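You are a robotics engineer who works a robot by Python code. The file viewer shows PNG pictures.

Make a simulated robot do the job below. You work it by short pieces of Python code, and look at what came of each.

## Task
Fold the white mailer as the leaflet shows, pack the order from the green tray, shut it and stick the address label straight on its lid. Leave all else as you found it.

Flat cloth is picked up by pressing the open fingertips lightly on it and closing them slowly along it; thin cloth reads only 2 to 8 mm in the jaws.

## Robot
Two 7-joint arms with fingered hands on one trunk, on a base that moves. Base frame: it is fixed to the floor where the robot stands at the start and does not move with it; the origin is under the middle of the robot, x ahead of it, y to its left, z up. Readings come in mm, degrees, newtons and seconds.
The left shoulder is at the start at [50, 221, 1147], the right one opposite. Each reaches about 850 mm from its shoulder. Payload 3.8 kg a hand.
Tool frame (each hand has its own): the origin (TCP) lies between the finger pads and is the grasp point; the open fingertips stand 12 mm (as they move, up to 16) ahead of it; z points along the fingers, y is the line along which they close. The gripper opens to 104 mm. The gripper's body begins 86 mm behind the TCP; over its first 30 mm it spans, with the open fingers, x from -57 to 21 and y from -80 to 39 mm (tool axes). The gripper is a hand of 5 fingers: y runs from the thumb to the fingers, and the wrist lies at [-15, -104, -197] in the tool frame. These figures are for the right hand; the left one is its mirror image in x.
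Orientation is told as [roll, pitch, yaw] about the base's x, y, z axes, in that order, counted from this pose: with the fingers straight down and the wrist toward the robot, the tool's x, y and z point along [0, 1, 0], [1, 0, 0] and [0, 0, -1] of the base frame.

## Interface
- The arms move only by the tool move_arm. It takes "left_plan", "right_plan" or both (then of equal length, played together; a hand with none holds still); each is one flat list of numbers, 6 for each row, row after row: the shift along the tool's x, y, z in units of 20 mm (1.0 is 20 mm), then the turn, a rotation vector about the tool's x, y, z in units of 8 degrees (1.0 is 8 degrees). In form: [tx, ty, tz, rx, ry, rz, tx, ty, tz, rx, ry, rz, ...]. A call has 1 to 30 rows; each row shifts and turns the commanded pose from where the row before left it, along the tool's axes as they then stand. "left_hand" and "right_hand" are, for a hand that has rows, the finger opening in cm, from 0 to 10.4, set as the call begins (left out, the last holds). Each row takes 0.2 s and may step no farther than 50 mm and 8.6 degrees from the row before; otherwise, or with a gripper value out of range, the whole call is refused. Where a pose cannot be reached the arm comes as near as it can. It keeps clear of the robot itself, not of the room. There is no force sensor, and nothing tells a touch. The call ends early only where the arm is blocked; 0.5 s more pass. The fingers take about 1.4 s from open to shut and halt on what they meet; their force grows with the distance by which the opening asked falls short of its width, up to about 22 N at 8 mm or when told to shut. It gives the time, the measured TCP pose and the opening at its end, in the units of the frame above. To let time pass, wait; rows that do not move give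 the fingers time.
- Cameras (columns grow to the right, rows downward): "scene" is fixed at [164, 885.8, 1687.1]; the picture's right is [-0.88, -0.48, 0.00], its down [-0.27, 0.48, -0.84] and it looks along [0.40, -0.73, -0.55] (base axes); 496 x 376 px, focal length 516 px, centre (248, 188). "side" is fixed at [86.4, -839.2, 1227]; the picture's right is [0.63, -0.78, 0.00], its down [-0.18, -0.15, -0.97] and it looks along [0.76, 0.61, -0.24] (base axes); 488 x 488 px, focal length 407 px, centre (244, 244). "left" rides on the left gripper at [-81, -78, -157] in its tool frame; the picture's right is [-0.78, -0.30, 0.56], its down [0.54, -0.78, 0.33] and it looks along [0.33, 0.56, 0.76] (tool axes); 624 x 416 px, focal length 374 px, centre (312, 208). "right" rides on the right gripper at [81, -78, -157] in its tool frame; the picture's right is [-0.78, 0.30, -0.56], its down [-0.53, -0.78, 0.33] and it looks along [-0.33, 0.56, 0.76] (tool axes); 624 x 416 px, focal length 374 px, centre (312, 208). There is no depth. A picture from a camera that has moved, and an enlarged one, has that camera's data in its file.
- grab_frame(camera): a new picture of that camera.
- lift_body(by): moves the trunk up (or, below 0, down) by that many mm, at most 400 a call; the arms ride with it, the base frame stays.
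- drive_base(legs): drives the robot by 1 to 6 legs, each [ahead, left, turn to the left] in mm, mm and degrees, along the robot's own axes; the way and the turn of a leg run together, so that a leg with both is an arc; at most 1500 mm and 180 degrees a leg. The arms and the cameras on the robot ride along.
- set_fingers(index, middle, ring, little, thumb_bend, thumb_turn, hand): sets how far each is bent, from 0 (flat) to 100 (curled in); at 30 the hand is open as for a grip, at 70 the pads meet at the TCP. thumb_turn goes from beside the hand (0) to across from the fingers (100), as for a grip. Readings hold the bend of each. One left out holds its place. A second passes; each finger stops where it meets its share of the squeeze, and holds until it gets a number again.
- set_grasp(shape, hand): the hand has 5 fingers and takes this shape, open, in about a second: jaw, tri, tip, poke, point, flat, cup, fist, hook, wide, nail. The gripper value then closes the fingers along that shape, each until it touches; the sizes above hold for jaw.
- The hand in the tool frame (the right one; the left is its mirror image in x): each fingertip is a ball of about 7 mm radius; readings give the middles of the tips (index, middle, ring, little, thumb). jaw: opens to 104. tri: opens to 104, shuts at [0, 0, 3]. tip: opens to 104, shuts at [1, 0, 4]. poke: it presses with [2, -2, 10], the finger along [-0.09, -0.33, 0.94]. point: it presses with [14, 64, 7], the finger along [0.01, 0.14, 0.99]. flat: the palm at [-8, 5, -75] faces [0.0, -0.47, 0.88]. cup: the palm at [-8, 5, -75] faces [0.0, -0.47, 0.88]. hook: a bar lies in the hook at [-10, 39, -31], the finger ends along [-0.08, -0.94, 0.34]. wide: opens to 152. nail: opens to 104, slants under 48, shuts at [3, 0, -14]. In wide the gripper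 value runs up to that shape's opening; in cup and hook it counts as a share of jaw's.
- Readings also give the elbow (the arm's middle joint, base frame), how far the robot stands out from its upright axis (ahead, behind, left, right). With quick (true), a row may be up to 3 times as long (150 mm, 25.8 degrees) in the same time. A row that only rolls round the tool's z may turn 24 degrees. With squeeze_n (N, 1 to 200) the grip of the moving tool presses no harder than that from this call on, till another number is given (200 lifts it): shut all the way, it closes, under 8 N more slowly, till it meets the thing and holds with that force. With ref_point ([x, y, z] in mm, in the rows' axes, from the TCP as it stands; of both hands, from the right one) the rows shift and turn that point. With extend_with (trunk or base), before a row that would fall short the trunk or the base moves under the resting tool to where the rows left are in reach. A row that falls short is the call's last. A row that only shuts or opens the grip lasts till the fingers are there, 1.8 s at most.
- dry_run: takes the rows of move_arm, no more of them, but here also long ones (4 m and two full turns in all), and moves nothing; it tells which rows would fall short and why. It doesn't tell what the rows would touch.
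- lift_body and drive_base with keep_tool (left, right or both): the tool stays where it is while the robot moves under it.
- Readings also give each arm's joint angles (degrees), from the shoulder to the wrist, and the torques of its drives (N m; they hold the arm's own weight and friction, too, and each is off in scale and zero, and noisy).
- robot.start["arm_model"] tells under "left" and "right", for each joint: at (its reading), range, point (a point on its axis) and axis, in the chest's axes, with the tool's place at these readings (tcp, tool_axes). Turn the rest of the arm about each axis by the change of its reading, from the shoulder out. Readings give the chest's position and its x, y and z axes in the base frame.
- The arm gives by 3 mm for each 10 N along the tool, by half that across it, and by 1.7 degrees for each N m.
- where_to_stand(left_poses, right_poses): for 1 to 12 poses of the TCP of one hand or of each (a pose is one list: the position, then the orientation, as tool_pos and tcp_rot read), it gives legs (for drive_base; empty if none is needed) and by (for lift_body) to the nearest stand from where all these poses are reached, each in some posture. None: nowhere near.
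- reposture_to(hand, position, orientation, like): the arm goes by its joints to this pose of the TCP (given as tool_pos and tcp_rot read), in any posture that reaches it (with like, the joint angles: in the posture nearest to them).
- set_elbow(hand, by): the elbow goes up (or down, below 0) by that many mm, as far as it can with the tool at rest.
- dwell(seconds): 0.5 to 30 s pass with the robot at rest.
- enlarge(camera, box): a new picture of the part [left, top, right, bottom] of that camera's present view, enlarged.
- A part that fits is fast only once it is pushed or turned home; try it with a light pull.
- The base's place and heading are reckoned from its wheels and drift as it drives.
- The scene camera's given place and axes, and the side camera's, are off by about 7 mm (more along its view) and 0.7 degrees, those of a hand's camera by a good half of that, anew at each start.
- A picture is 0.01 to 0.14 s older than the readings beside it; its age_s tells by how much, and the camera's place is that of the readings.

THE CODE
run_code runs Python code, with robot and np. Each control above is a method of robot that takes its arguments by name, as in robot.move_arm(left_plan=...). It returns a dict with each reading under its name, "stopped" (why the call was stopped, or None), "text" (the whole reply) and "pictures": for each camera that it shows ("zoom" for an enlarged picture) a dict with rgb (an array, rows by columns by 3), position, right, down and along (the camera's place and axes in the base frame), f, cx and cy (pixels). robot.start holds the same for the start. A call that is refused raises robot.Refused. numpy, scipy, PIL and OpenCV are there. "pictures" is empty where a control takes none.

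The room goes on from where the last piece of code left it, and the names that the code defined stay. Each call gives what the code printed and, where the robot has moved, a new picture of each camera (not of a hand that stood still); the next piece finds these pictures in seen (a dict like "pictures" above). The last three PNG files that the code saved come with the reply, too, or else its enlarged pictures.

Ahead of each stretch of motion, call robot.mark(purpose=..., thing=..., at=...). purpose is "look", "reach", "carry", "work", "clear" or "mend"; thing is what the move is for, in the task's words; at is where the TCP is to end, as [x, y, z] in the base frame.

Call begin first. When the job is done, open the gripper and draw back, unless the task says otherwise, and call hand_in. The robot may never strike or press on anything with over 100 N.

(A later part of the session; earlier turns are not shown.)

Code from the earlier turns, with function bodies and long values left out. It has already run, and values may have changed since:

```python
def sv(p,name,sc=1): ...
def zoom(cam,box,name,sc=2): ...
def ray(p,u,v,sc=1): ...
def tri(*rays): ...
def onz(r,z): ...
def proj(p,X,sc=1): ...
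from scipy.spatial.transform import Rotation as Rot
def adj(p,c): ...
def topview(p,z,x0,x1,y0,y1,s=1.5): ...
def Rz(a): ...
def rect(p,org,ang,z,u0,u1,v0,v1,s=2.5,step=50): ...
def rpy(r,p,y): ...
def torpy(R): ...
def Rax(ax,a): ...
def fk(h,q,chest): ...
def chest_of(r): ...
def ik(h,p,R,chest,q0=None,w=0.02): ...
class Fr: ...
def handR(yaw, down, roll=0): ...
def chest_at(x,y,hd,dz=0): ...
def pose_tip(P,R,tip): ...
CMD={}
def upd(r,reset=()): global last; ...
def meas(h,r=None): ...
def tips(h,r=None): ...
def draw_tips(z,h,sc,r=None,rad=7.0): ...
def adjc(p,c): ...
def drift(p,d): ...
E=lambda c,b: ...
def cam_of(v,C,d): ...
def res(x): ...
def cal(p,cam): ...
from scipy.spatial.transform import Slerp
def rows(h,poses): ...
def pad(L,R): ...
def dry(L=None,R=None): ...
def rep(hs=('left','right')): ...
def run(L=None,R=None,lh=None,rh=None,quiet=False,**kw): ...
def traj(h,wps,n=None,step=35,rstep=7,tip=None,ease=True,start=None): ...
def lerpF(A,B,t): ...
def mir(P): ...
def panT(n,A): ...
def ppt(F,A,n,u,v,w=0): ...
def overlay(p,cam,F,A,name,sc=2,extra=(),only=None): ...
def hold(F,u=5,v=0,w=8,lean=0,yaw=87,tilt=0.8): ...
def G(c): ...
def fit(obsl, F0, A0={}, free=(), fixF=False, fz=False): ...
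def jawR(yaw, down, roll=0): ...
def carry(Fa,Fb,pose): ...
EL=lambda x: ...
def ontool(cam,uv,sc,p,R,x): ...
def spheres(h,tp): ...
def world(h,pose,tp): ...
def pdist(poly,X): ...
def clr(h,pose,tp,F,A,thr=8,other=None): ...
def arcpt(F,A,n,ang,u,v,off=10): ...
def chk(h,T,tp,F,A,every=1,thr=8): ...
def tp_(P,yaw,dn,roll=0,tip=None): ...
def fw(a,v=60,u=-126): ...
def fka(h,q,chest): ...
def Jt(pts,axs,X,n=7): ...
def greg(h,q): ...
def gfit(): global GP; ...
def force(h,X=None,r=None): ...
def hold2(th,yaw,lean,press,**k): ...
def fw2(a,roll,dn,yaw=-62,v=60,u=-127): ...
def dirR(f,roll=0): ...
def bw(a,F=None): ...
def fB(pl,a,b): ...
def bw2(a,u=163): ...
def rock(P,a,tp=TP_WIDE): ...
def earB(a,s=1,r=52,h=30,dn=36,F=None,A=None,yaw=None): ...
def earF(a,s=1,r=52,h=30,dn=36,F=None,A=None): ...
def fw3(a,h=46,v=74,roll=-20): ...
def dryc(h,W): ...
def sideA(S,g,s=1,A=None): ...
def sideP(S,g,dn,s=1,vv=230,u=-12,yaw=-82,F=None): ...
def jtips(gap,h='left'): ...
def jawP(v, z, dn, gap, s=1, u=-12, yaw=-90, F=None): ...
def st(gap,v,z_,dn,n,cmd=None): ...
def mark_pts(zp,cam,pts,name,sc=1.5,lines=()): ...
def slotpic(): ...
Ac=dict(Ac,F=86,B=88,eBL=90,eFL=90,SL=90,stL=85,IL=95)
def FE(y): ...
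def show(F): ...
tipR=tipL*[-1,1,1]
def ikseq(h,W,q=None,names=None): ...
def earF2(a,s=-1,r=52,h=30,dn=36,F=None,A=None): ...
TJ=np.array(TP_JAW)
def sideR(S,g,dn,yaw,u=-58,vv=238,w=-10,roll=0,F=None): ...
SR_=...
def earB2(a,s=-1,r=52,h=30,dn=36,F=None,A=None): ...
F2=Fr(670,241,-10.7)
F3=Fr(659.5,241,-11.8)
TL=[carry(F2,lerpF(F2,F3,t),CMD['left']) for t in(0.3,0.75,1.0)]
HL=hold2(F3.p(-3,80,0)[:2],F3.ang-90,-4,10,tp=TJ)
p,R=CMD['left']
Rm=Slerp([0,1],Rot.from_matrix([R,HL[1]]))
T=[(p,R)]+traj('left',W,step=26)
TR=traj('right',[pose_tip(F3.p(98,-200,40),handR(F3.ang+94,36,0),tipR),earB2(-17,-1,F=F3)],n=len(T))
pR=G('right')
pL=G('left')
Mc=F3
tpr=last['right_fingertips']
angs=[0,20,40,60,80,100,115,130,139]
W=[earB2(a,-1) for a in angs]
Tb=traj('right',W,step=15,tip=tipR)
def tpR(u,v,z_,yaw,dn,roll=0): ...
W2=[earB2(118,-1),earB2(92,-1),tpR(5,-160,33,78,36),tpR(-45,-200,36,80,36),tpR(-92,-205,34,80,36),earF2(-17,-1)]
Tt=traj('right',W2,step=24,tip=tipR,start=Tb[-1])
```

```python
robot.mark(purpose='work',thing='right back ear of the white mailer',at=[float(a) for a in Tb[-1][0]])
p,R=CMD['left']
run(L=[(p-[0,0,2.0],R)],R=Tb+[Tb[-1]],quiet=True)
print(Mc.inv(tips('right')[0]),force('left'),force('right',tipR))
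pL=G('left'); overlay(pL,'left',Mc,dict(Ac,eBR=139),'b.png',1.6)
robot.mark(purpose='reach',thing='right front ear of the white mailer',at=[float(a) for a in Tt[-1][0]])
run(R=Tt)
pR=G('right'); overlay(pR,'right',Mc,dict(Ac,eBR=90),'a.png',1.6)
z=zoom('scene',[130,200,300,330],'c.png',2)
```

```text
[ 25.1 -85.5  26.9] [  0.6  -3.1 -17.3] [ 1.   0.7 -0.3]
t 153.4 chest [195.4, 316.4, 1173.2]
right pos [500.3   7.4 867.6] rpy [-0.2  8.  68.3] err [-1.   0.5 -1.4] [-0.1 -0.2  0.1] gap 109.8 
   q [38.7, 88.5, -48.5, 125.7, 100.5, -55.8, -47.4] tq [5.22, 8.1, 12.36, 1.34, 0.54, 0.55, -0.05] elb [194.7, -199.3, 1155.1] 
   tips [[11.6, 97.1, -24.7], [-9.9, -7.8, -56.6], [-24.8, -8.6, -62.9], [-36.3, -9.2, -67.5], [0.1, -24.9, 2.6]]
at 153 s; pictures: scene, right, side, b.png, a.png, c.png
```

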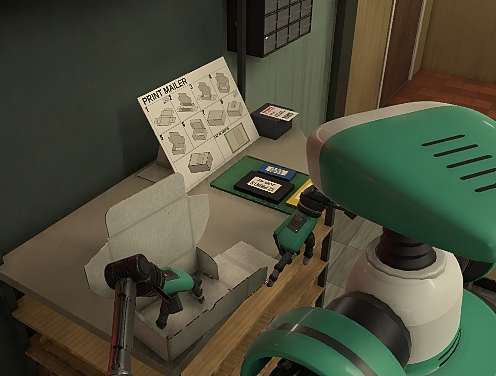

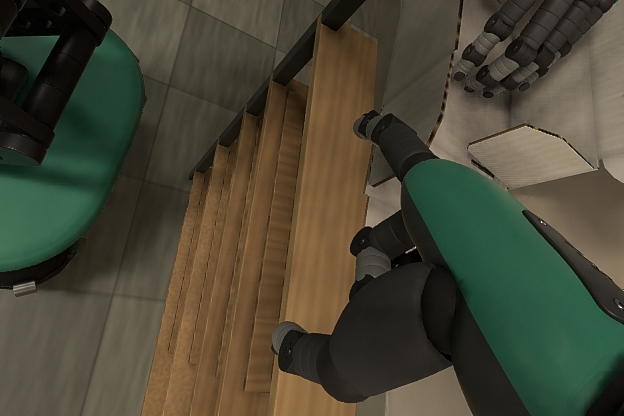

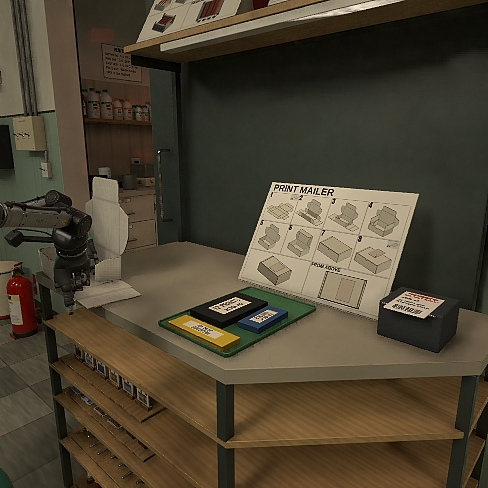

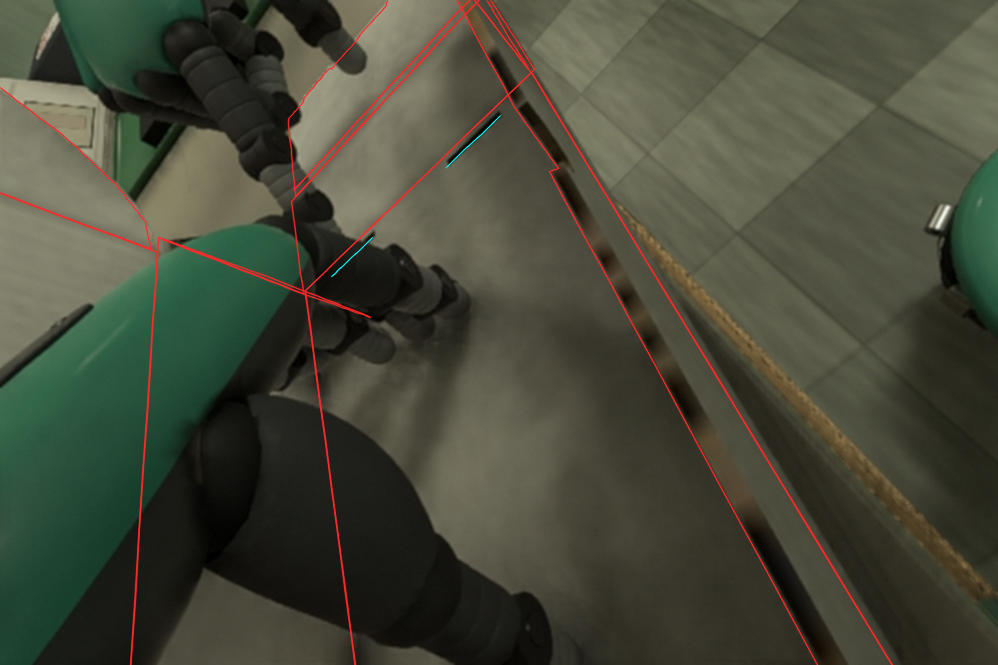

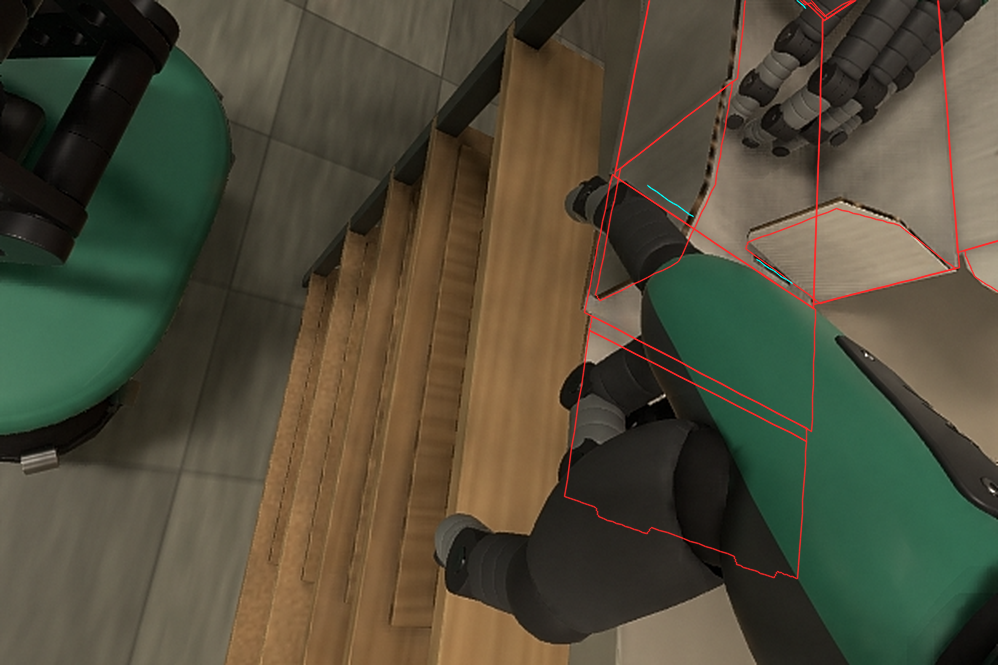

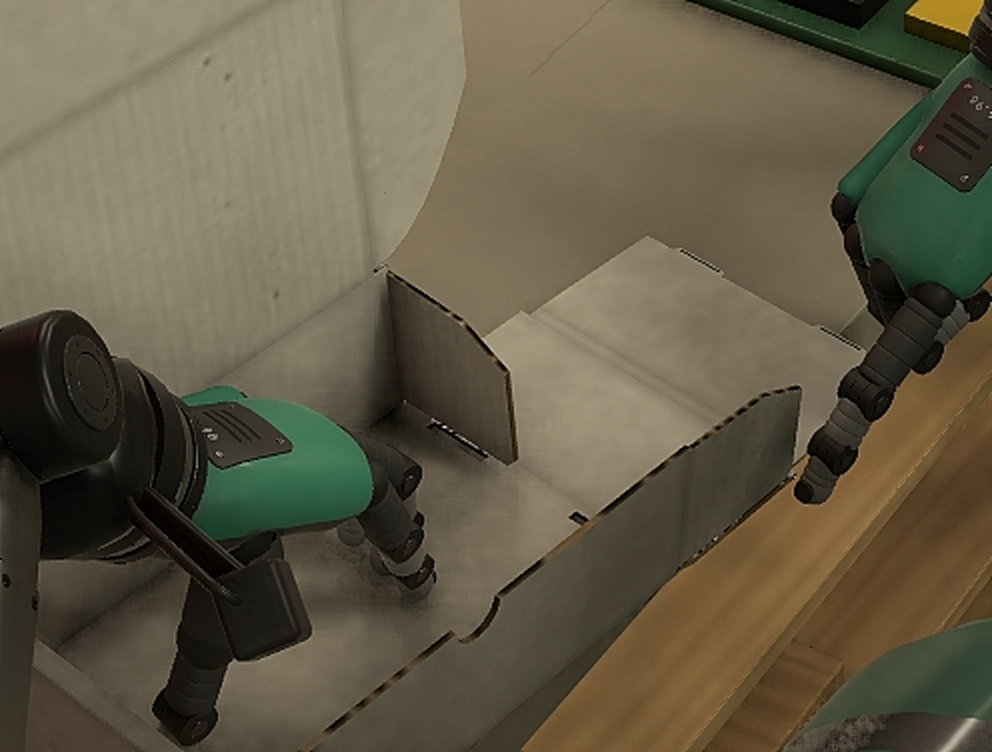

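```python
Ac=dict(Ac,eBR=92)
W=[earF2(a,-1) for a in [0,20,40,60,80,100,115,128,137]]
Tb=traj('right',W,step=15,tip=tipR)
A2=dict(Ac,eFR=90)
W2=[earF2(116,-1),earF2(90,-1),tpR(-45,-165,36,80,32),tpR(-80,-215,30,70,18),tpR(-98,-245,5,63,3),tpR(-92,-250,-22,62,-6),tpR(-59,-238,-24,62,-6)]
Tt=traj('right',W2,step=24,tip=tipR,start=Tb[-1])
print(len(Tb),len(Tt))
chk('right',Tt,tpr,Mc,A2,thr=12)
dry(R=Tb+Tt)
Wr=[sideR(*x) for x in SR_[1:]]
dryc('right',[Tb[-1]]+W2+Wr)
```

```text
11 13
0 ['eFR:index -9', 'eFR:index_tip 12']
1 ['eFR:index -1', 'eFR:index_tip -6']
12 ['IR:index 11']
24 rows: every row is in reach
right fingertips at the last pose, as now bent (base frame): [[552.0, 20.0, 827.0], [502.0, -74.0, 795.0], [511.0, -87.0, 799.0], [517.0, -96.0, 802.0], [507.0, -53.0, 736.0]]
every row is in reach
at 153 s; pictures: scene, side
```

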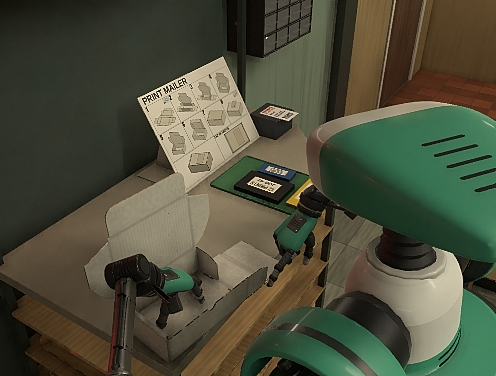

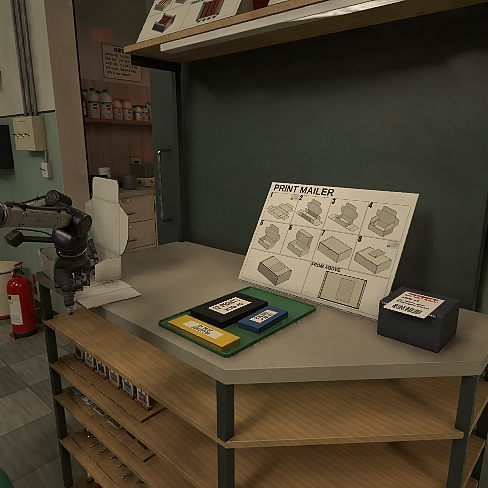

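```python
robot.mark(purpose='work',thing='right front ear of the white mailer',at=[float(a) for a in Tb[-1][0]])
run(R=Tb,quiet=True)
robot.mark(purpose='reach',thing='right side wall of the white mailer',at=[float(a) for a in Tt[-1][0]])
run(R=Tt)
print(Mc.inv(tips('right')[0]),force('left'),force('right',tipR),last['right_bend'])
pR=G('right'); overlay(pR,'right',Mc,A2,'a.png',1.6)
pL=G('left'); overlay(pL,'left',Mc,A2,'b.png',1.6)
z=zoom('scene',[130,200,300,330],'c.png',2)
```

```text
t 161.3 chest [195.9, 316.4, 1172.3]
right pos [517.5 -38.8 753.2] rpy [ -0.3 -34.2  50.5] err [-2.1  0.   0.6] [-0.  -0.3  0.1] gap 109.5 
   q [-14.7, 29.9, 20.2, 92.9, 107.4, -72.7, -93.1] tq [3.25, 7.43, 8.61, 5.41, 0.92, -0.09, -0.04] elb [118.4, -47.2, 926.9] 
   tips [[11.4, 96.7, -24.7], [-9.9, -7.8, -56.6], [-24.8, -8.6, -62.9], [-36.3, -9.2, -67.5], [0.1, -24.9, 2.6]]
[ -61.2 -239.   -25.1] [  0.   -0.4 -16.9] [ 1.4  2.2 -0.6] [0.0, 100.0, 100.0, 100.0, 56.0, 99.0]
at 163 s; pictures: scene, right, left, side, a.png, b.png, c.png
```

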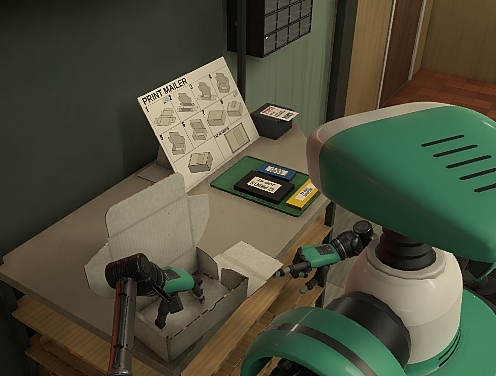

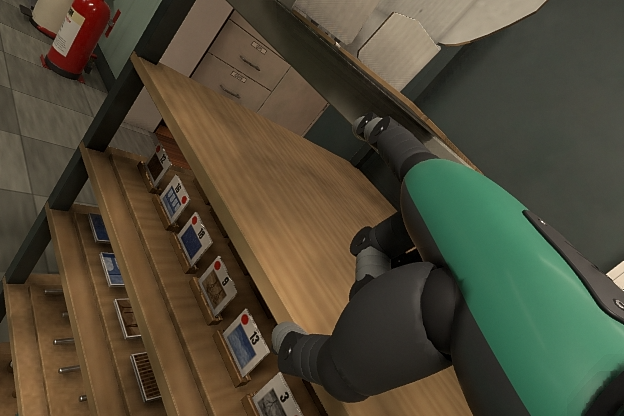

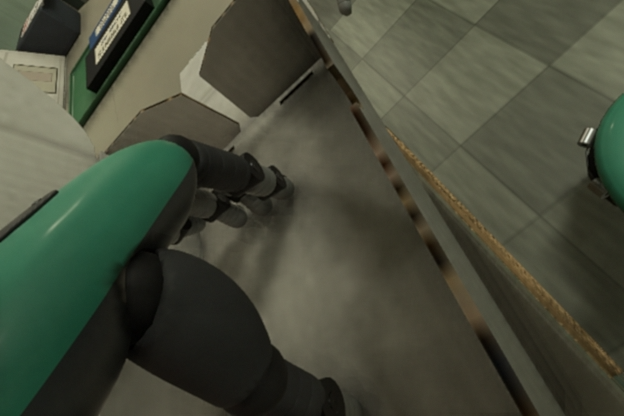

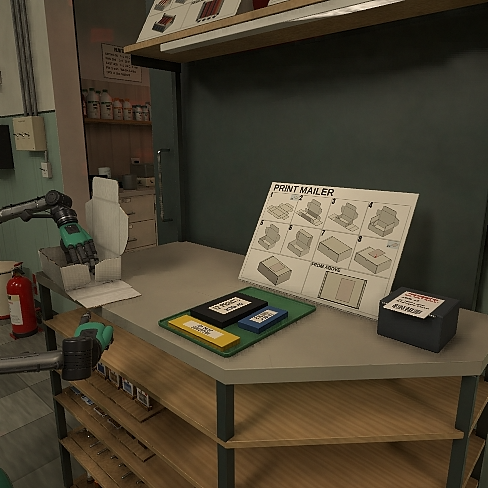

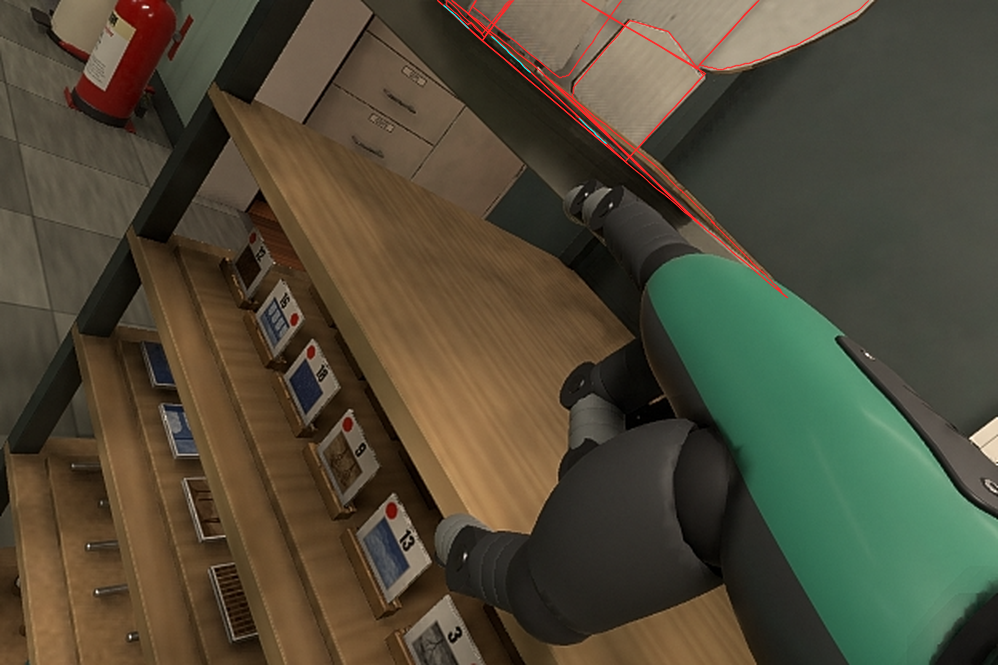

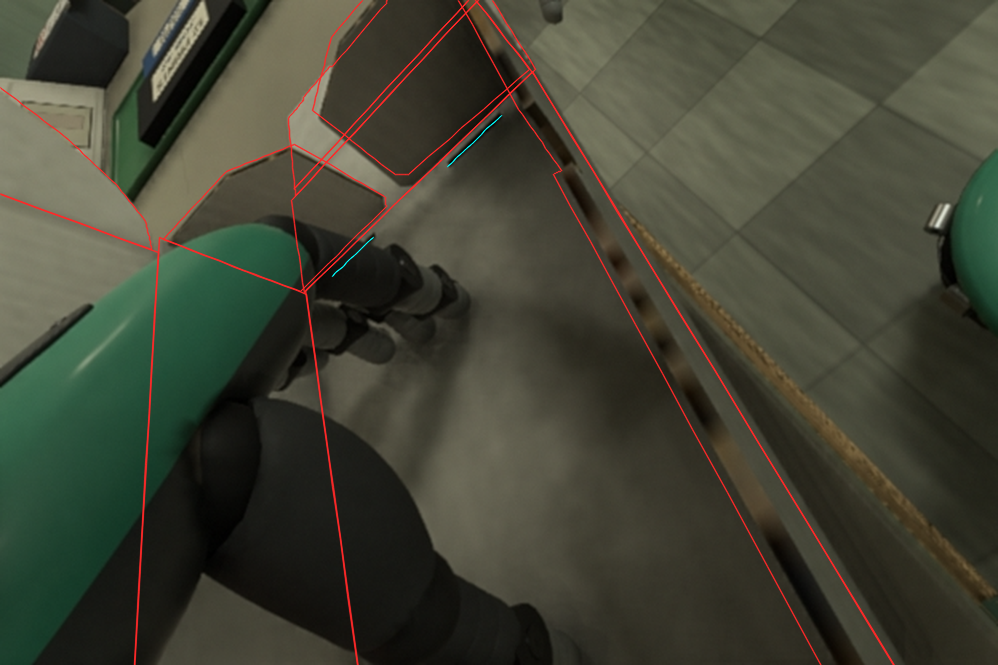

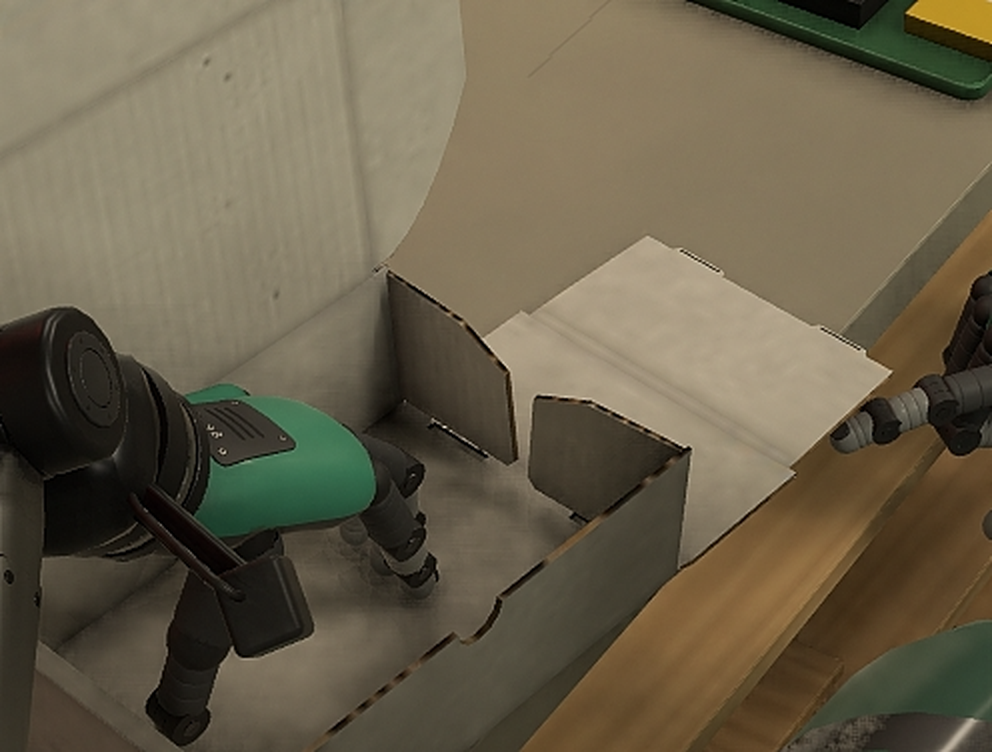

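```python
A2=dict(Ac,eFR=94,F=85); Ac=dict(A2)
SR2=[(0,4,-6,62),(8,12,-5,62),(18,20,-2,63),(30,24,2,65),(43,26,6,68),(56,27,10,72),(69,28,14,76),(81,29,18,80),(90,34,23,82),(91,48,28,84),(91,62,32,85)]
us=[-54,-53,-52,-51,-50,-49,-48,-47,-46,-45,-44]
vs=[238,238,238,237,236,235,234,233,232,232,232]
Wr=[sideR(*x,u=u,vv=v) for x,u,v in zip(SR2,us,vs)]
T=traj('right',Wr,step=16,rstep=5,tip=tipR)
print(len(T)); 
for x,w in zip(SR2,Wr):
    c=clr('right',w,tpr,Mc,sideA(x[0],x[1],-1,A2),9,world('left',meas('left'),last['left_fingertips']))
    print(x,c, [s for s in clr('left',meas('left'),last['left_fingertips'],Mc,sideA(x[0],x[1],-1,A2),10) if s[:2] in('IR','SR')])
dry(R=T)
```

```text
18
(0, 4, -6, 62) ['IR:index -2', 'IR:index_tip 2'] []
(8, 12, -5, 62) ['IR:index 2', 'IR:index_tip 3'] []
(18, 20, -2, 63) ['IR:index 5', 'IR:index_tip 3'] []
(30, 24, 2, 65) ['IR:index 6', 'IR:index_tip 2'] []
(43, 26, 6, 68) ['IR:index 8', 'IR:index_tip 2'] []
(56, 27, 10, 72) ['IR:index 9', 'IR:index_tip 2'] []
(69, 28, 14, 76) ['IR:index_tip 2'] []
(81, 29, 18, 80) ['IR:index_tip 1'] []
(90, 34, 23, 82) ['IR:index_tip 1'] []
(91, 48, 28, 84) ['IR:index_tip 1'] []
(91, 62, 32, 85) ['IR:index_tip 0'] []
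18 rows: every row is in reach
right fingertips at the last pose, as now bent (base frame): [[598.0, 169.0, 954.0], [590.0, 65.0, 994.0], [604.0, 61.0, 1000.0], [614.0, 57.0, 1004.0], [574.0, 48.0, 935.0]]
at 165 s; pictures: scene, side
```

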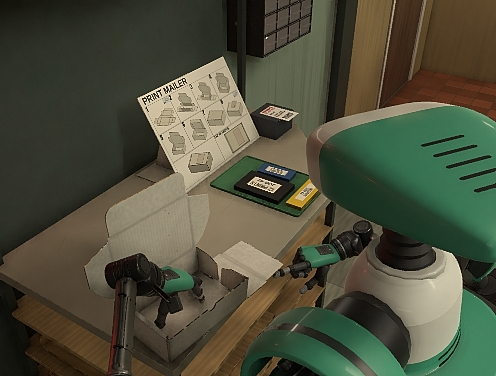

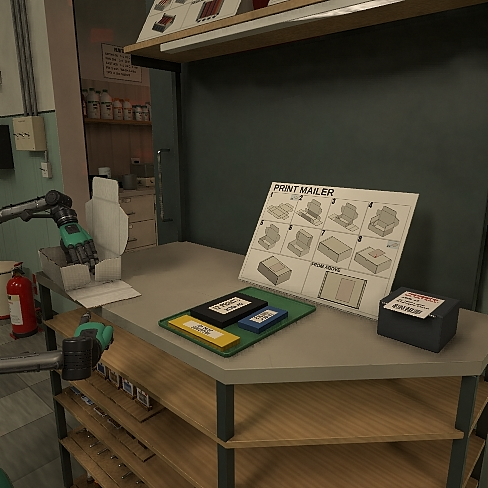

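```python
robot.mark(purpose='work',thing='right side wall of the white mailer',at=[float(a) for a in T[-1][0]])
run(R=T[:9],quiet=True)
print(Mc.inv(tips('right')[0]),force('left'),force('right',tipR),last['right_bend'],last['right_fingertips'][0], Mc.inv(T[8][0]+T[8][1]@tipR))
z=zoom('scene',[130,200,300,330],'c.png',2)
```

```text
[ -52.2 -195.1   87.8] [  0.2  -1.2 -17.1] [ 0.5  1.4 -0.5] [1.0, 100.0, 100.0, 100.0, 58.0, 99.0] [11.8, 95.6, -23.0] [ -49.9 -194.3   91.4]
at 168 s; pictures: scene, right, side, c.png
```

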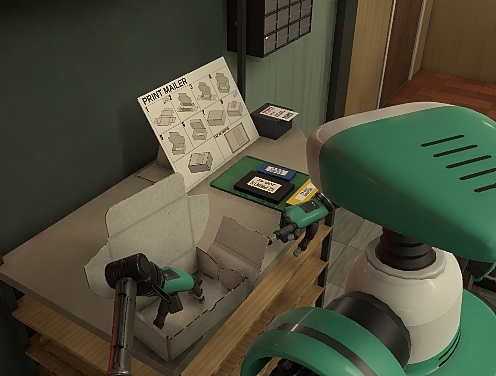

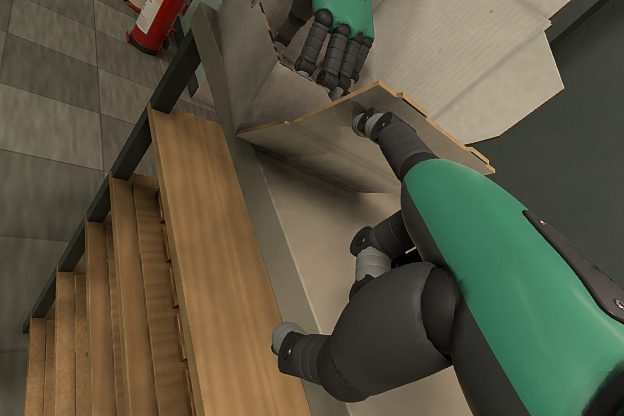

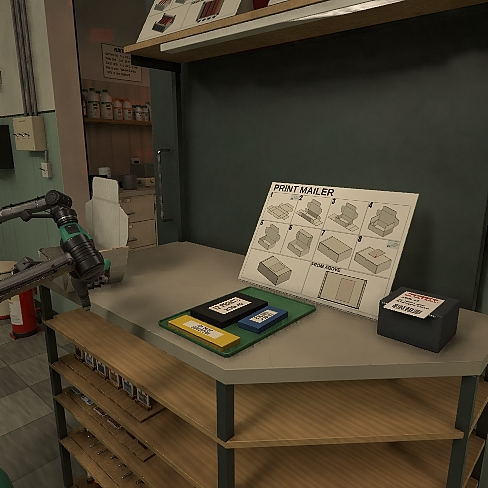

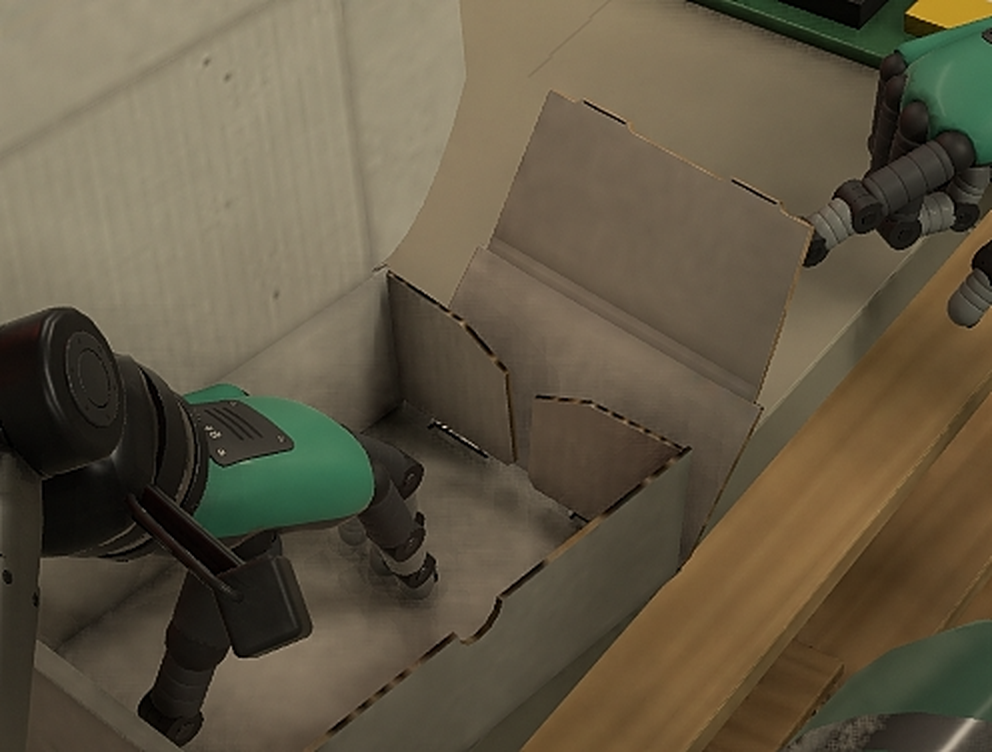

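```python
run(R=T[9:],quiet=True)
print(Mc.inv(tips('right')[0]),force('left'),force('right',tipR),last['right_bend'])
z=zoom('scene',[130,200,300,330],'c.png',2)
Wb=[tpR(-42,-110,124,86,25),tpR(-35,-150,138,88,17),tpR(-30,-172,142,89,13)]
w0=jawP(190,106,60,42,s=-1,u=-18)
T1=traj('right',Wb,step=22,rstep=6,tip=tipR)
T2=traj('right',[w0],n=6,start=T1[-1])
jr=jtips(42,'right')
chk('right',T2,jr,Mc,sideA(58,36,-1)); chk('right',T2,tpr,Mc,sideA(58,36,-1))
JQ2=[(160,104,60),(125,106,60),(100,103,60),(86,99,60),(77,84,63),(73,70,72),(72,57,78),(71,42,80)]
WJ=[jawP(*x,42,s=-1,u=-18) for x in JQ2]
oth=world('left',meas('left'),last['left_fingertips'])
for w,x in zip(WJ,JQ2): print(x,[s for s in clr('right',w,jr,Mc,Ac,8,oth) if s[:2] not in('IR','SR','st')])
dryc('right',Wb+[w0]+WJ)
```

```text
[-39.4 -86.1 100. ] [ -0.2  -0.4 -17.5] [ 0.7  2.7 -2. ] [0.0, 100.0, 100.0, 100.0, 58.0, 99.0]
(160, 104, 60) []
(125, 106, 60) []
(100, 103, 60) []
(86, 99, 60) []
(77, 84, 63) []
(73, 70, 72) ['eFR:thumb_tip 8', 'HAND:middle-middle 19']
(72, 57, 78) ['HAND:middle-middle 10']
(71, 42, 80) ['eFR:thumb 7', 'eFR:thumb_tip 8', 'HAND:middle-middle 2']
every row is in reach
at 173 s; pictures: scene, right, side, c.png
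```

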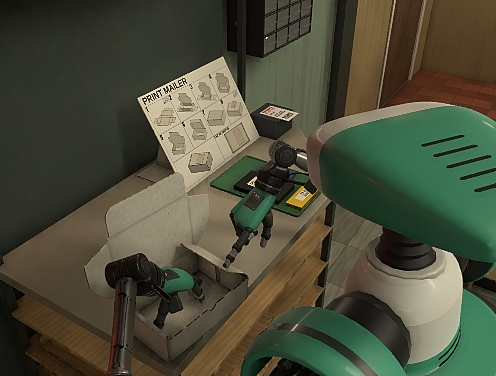

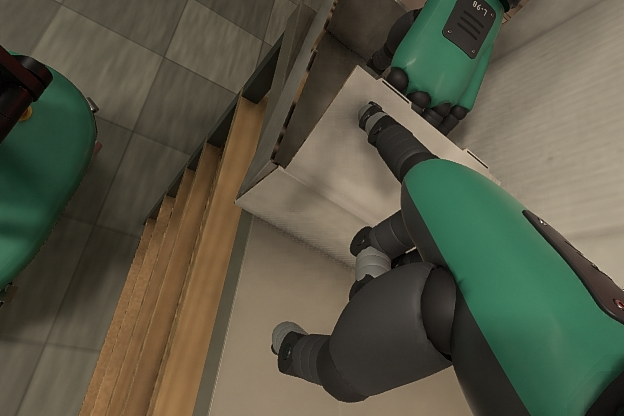

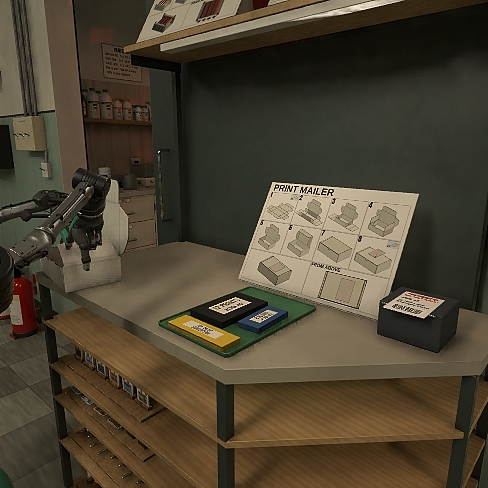

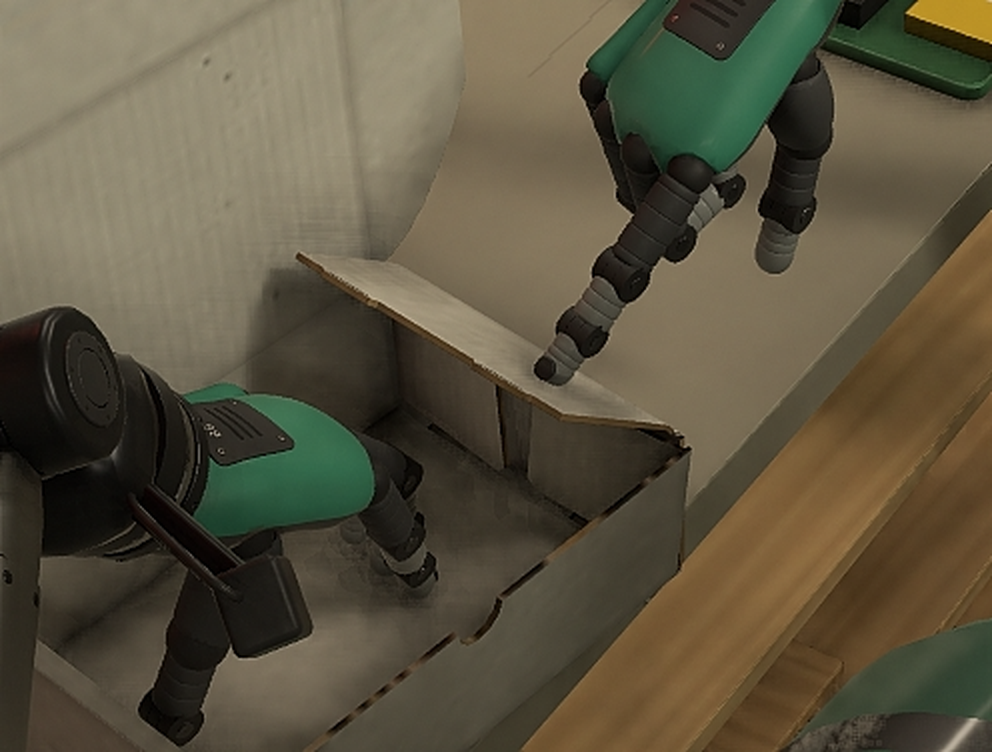

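```python
print(Mc.inv(tips('left')).round(0))
for g in(75,90,105,120,135):
    print(g,[s for s in clr('left',meas('left'),last['left_fingertips'],Mc,sideA(90,g,-1),14) if s[:2]=='IR'])
pR=G('right'); 
X,rad,N=world('left',meas('left'),last['left_fingertips'])
print(Mc.inv(X[N=='middle']).round(0))
overlay(pR,'right',Mc,sideA(90,60,-1),'a.png',1.6,extra=list(X[(N=='middle')|(N=='index')]))
```

```text
[[ -8. -39.   7.]
 [  9. -41.   7.]
 [ 25. -40.  12.]
 [ 39. -38.  33.]
 [ -3.  78.   6.]]
75 []
90 ['IR:middle 9', 'IR:ring 8', 'IR:little 5']
105 ['IR:index 6', 'IR:middle -0', 'IR:ring -1', 'IR:little -1']
120 ['IR:index 4', 'IR:middle -2', 'IR:ring 1', 'IR:little 3', 'IR:little_tip 5']
135 ['IR:index 12', 'IR:middle 6', 'IR:ring 9']
[[  1.  -9.  76.]
 [  2. -19.  72.]
 [  3. -28.  66.]
 [  3. -36.  58.]
 [  4. -41.  49.]
 [  5. -45.  39.]
 [  7. -46.  28.]
 [  8. -45.  17.]]
at 175 s; pictures: a.png
```

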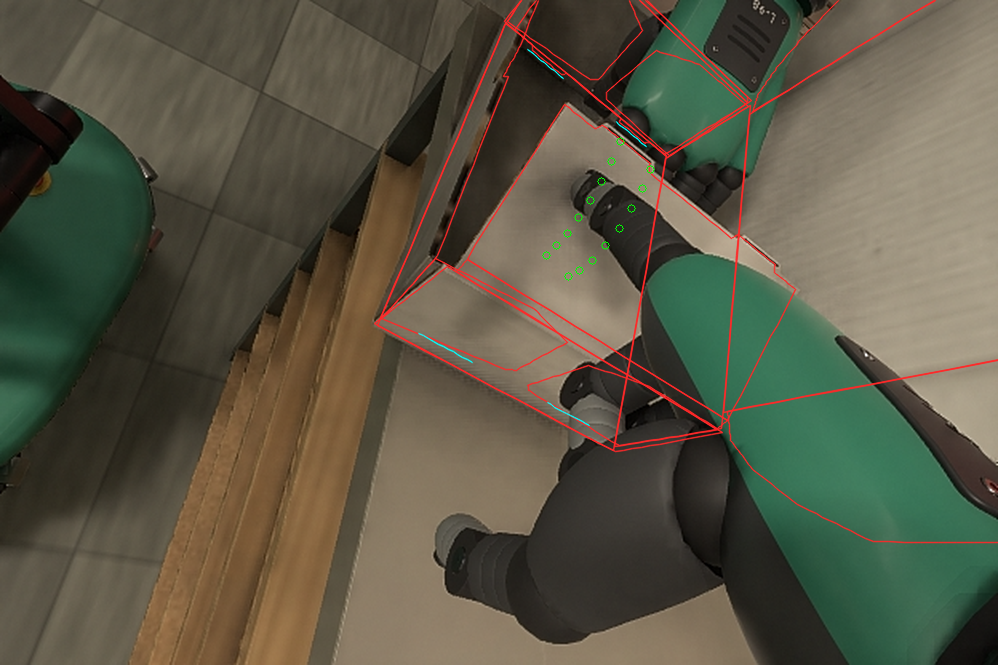

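```python
robot.mark(purpose='reach',thing='right side wall and inner flap of the white mailer',at=[float(a) for a in w0[0]])
run(R=T1,quiet=True)
p,R=CMD['left']; d=Mc.R@np.array([0,8.,0])
TL=[(p+[0,0,9],R),(p+[0,0,17]+d*0.2,R),(p+[0,0,18]+d*0.9,R),(p+[0,0,14]+d,R),(p+[0,0,6]+d,R),(p+[0,0,1]+d,R)]
run(L=TL,R=T2,lh=9.3,rh=4.2)
print(Mc.inv(tips('left')).round(0),force('left'),last['right_bend'])
for g in(105,120):
    print(g,[s for s in clr('left',meas('left'),last['left_fingertips'],Mc,sideA(90,g,-1),14) if s[:2]=='IR'])
pR=G('right'); overlay(pR,'right',Mc,sideA(58,38,-1),'a.png',1.6)
pL=G('left'); overlay(pL,'left',Mc,sideA(58,38,-1),'b.png',1.6)
```

```text
t 178.7 chest [195.5, 316.2, 1172.5]
left pos [662.9 269.4 863.8] rpy [   4.3   -1.1 -101.8] err [ 1.  -0.9 12. ] [-0.1 -0.3  0. ] gap 90.9 
   q [51.2, 30.1, -49.5, 96.2, 77.1, -75.0, -48.0] tq [7.73, 1.17, 0.04, 0.06, -1.1, -0.8, -0.32] elb [483.1, 624.9, 995.4] 
   tips [[-5.6, 53.5, 4.2], [10.9, 52.1, 2.6], [28.4, 54.1, -0.2], [43.4, 53.7, -17.6], [-0.4, -56.1, 1.6]]
right pos [601.7  32.2 948.8] rpy [  0.  -30.1  78.4] err [-1.9  0.2  0.8] [ 0.1 -0.   0.2] gap 44.7 
   q [24.1, 47.6, -5.2, 95.7, 114.4, -86.6, -69.6] tq [8.15, 7.6, 11.15, 4.34, 0.85, 0.41, -0.05] elb [265.0, -133.9, 985.3] 
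   tips [[6.0, 34.5, 4.2], [-11.1, 27.1, 3.8], [-27.9, 28.4, -0.2], [-42.3, 30.0, -11.1], [-0.3, -25.6, 2.9]]
[[ -8. -25.   7.]
 [  9. -24.  10.]
 [ 26. -26.  14.]
 [ 39. -25.  33.]
 [ -3.  85.   8.]] [  1.6  -0.4 -16.5] [48.0, 54.0, 54.0, 54.0, 55.0, 100.0]
105 ['IR:middle 6', 'IR:ring 7', 'IR:little 11']
120 ['IR:middle 8', 'IR:ring 10']
at 179 s; pictures: scene, right, left, side, a.png, b.png
```

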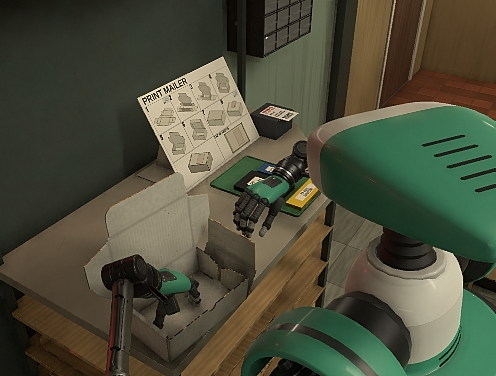

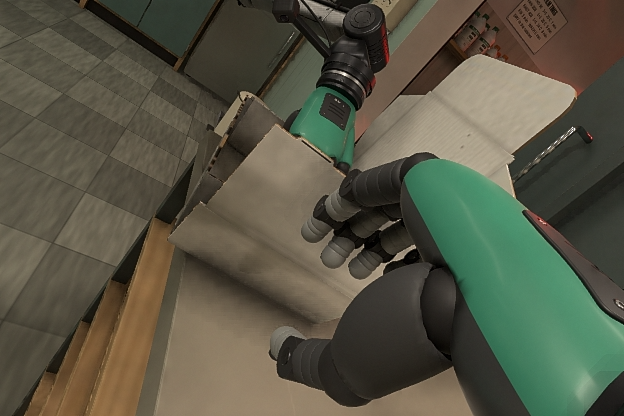

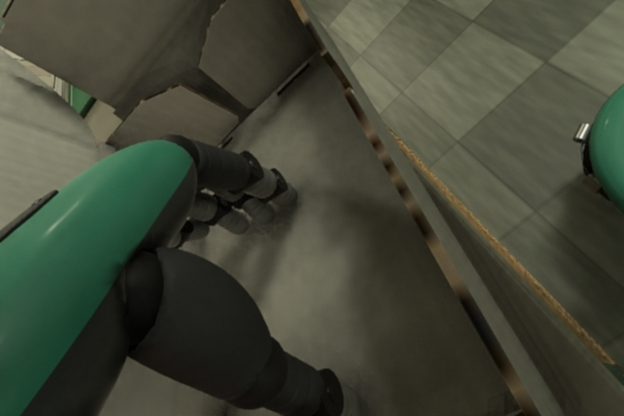

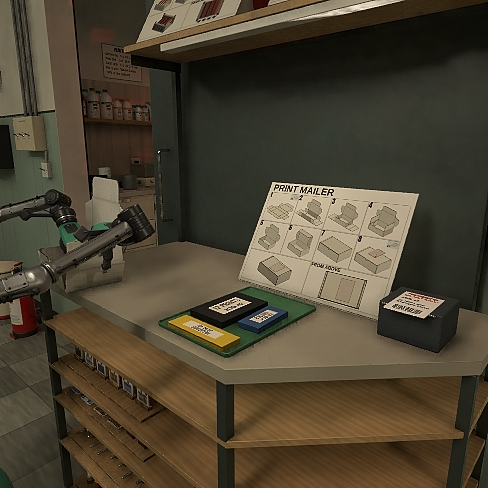

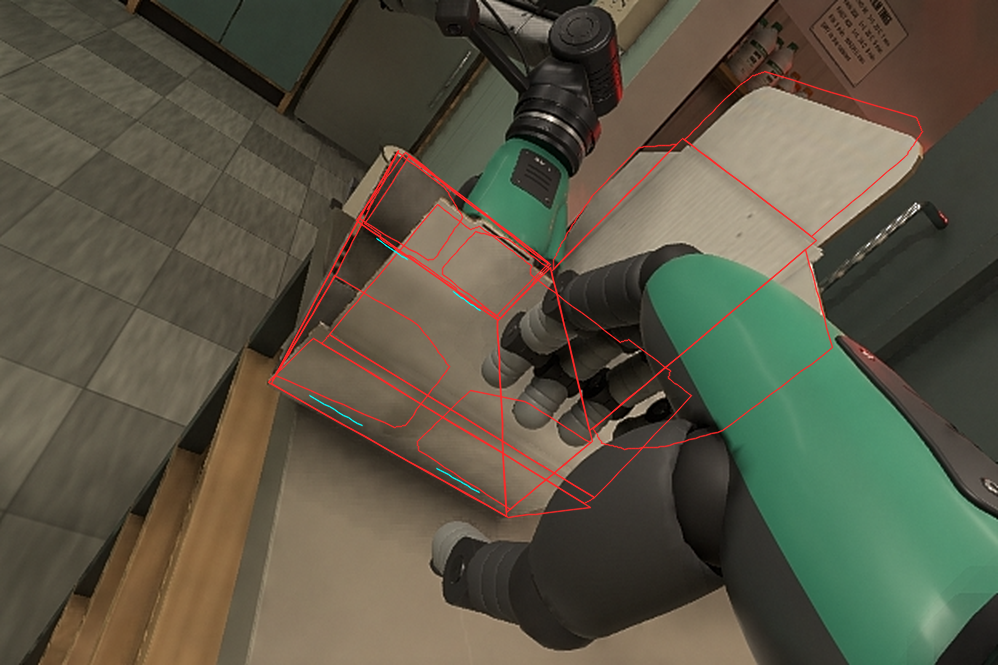

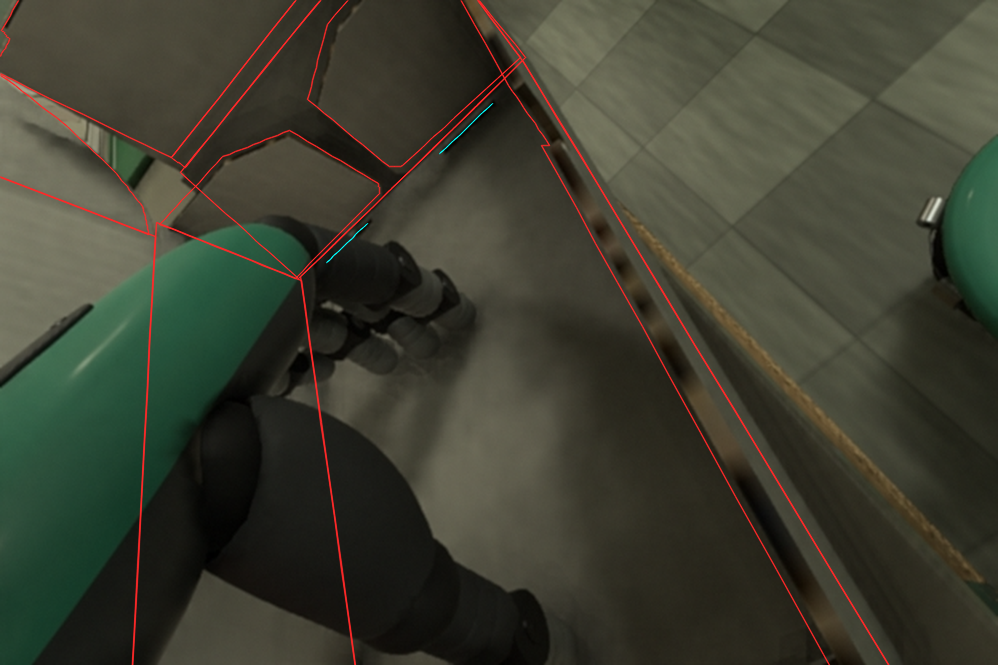

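```python
UU=-16
def jR(v,z_,dn,gap): return jawP(v,z_,dn,gap,s=-1,u=UU)
WJ=[jR(*x,42) for x in JQ2]
robot.mark(purpose='work',thing='right inner flap of the white mailer',at=[float(a) for a in jR(101,27,82,11)[0]])
T=traj('right',WJ,step=14,rstep=4,tip=jr[0]); print(len(T))
run(R=T,quiet=True)
def repR(): print(last['t'],'gap',last['right_finger_gap'],force('right'),force('left'),Mc.inv(tips('right'))[[0,1,2,4]].round(0).tolist(),last['right_bend'])
repR()
z=zoom('scene',[130,200,300,330],'c.png',2)
pL=G('left'); overlay(pL,'left',Mc,sideA(90,138,-1),'b.png',1.6)
pR=G('right'); overlay(pR,'right',Mc,sideA(90,138,-1),'a.png',1.6)
```

```text
15
182.2 gap 41.8 [-0.5 -0.  -3.6] [ -0.1  -3.  -17.3] [[-17.0, -71.0, 44.0], [0.0, -69.0, 44.0], [17.0, -71.0, 49.0], [-11.0, -128.0, 35.0]] [54.0, 53.0, 54.0, 54.0, 54.0, 100.0]
at 182 s; pictures: scene, right, side, c.png, b.png, a.png
```

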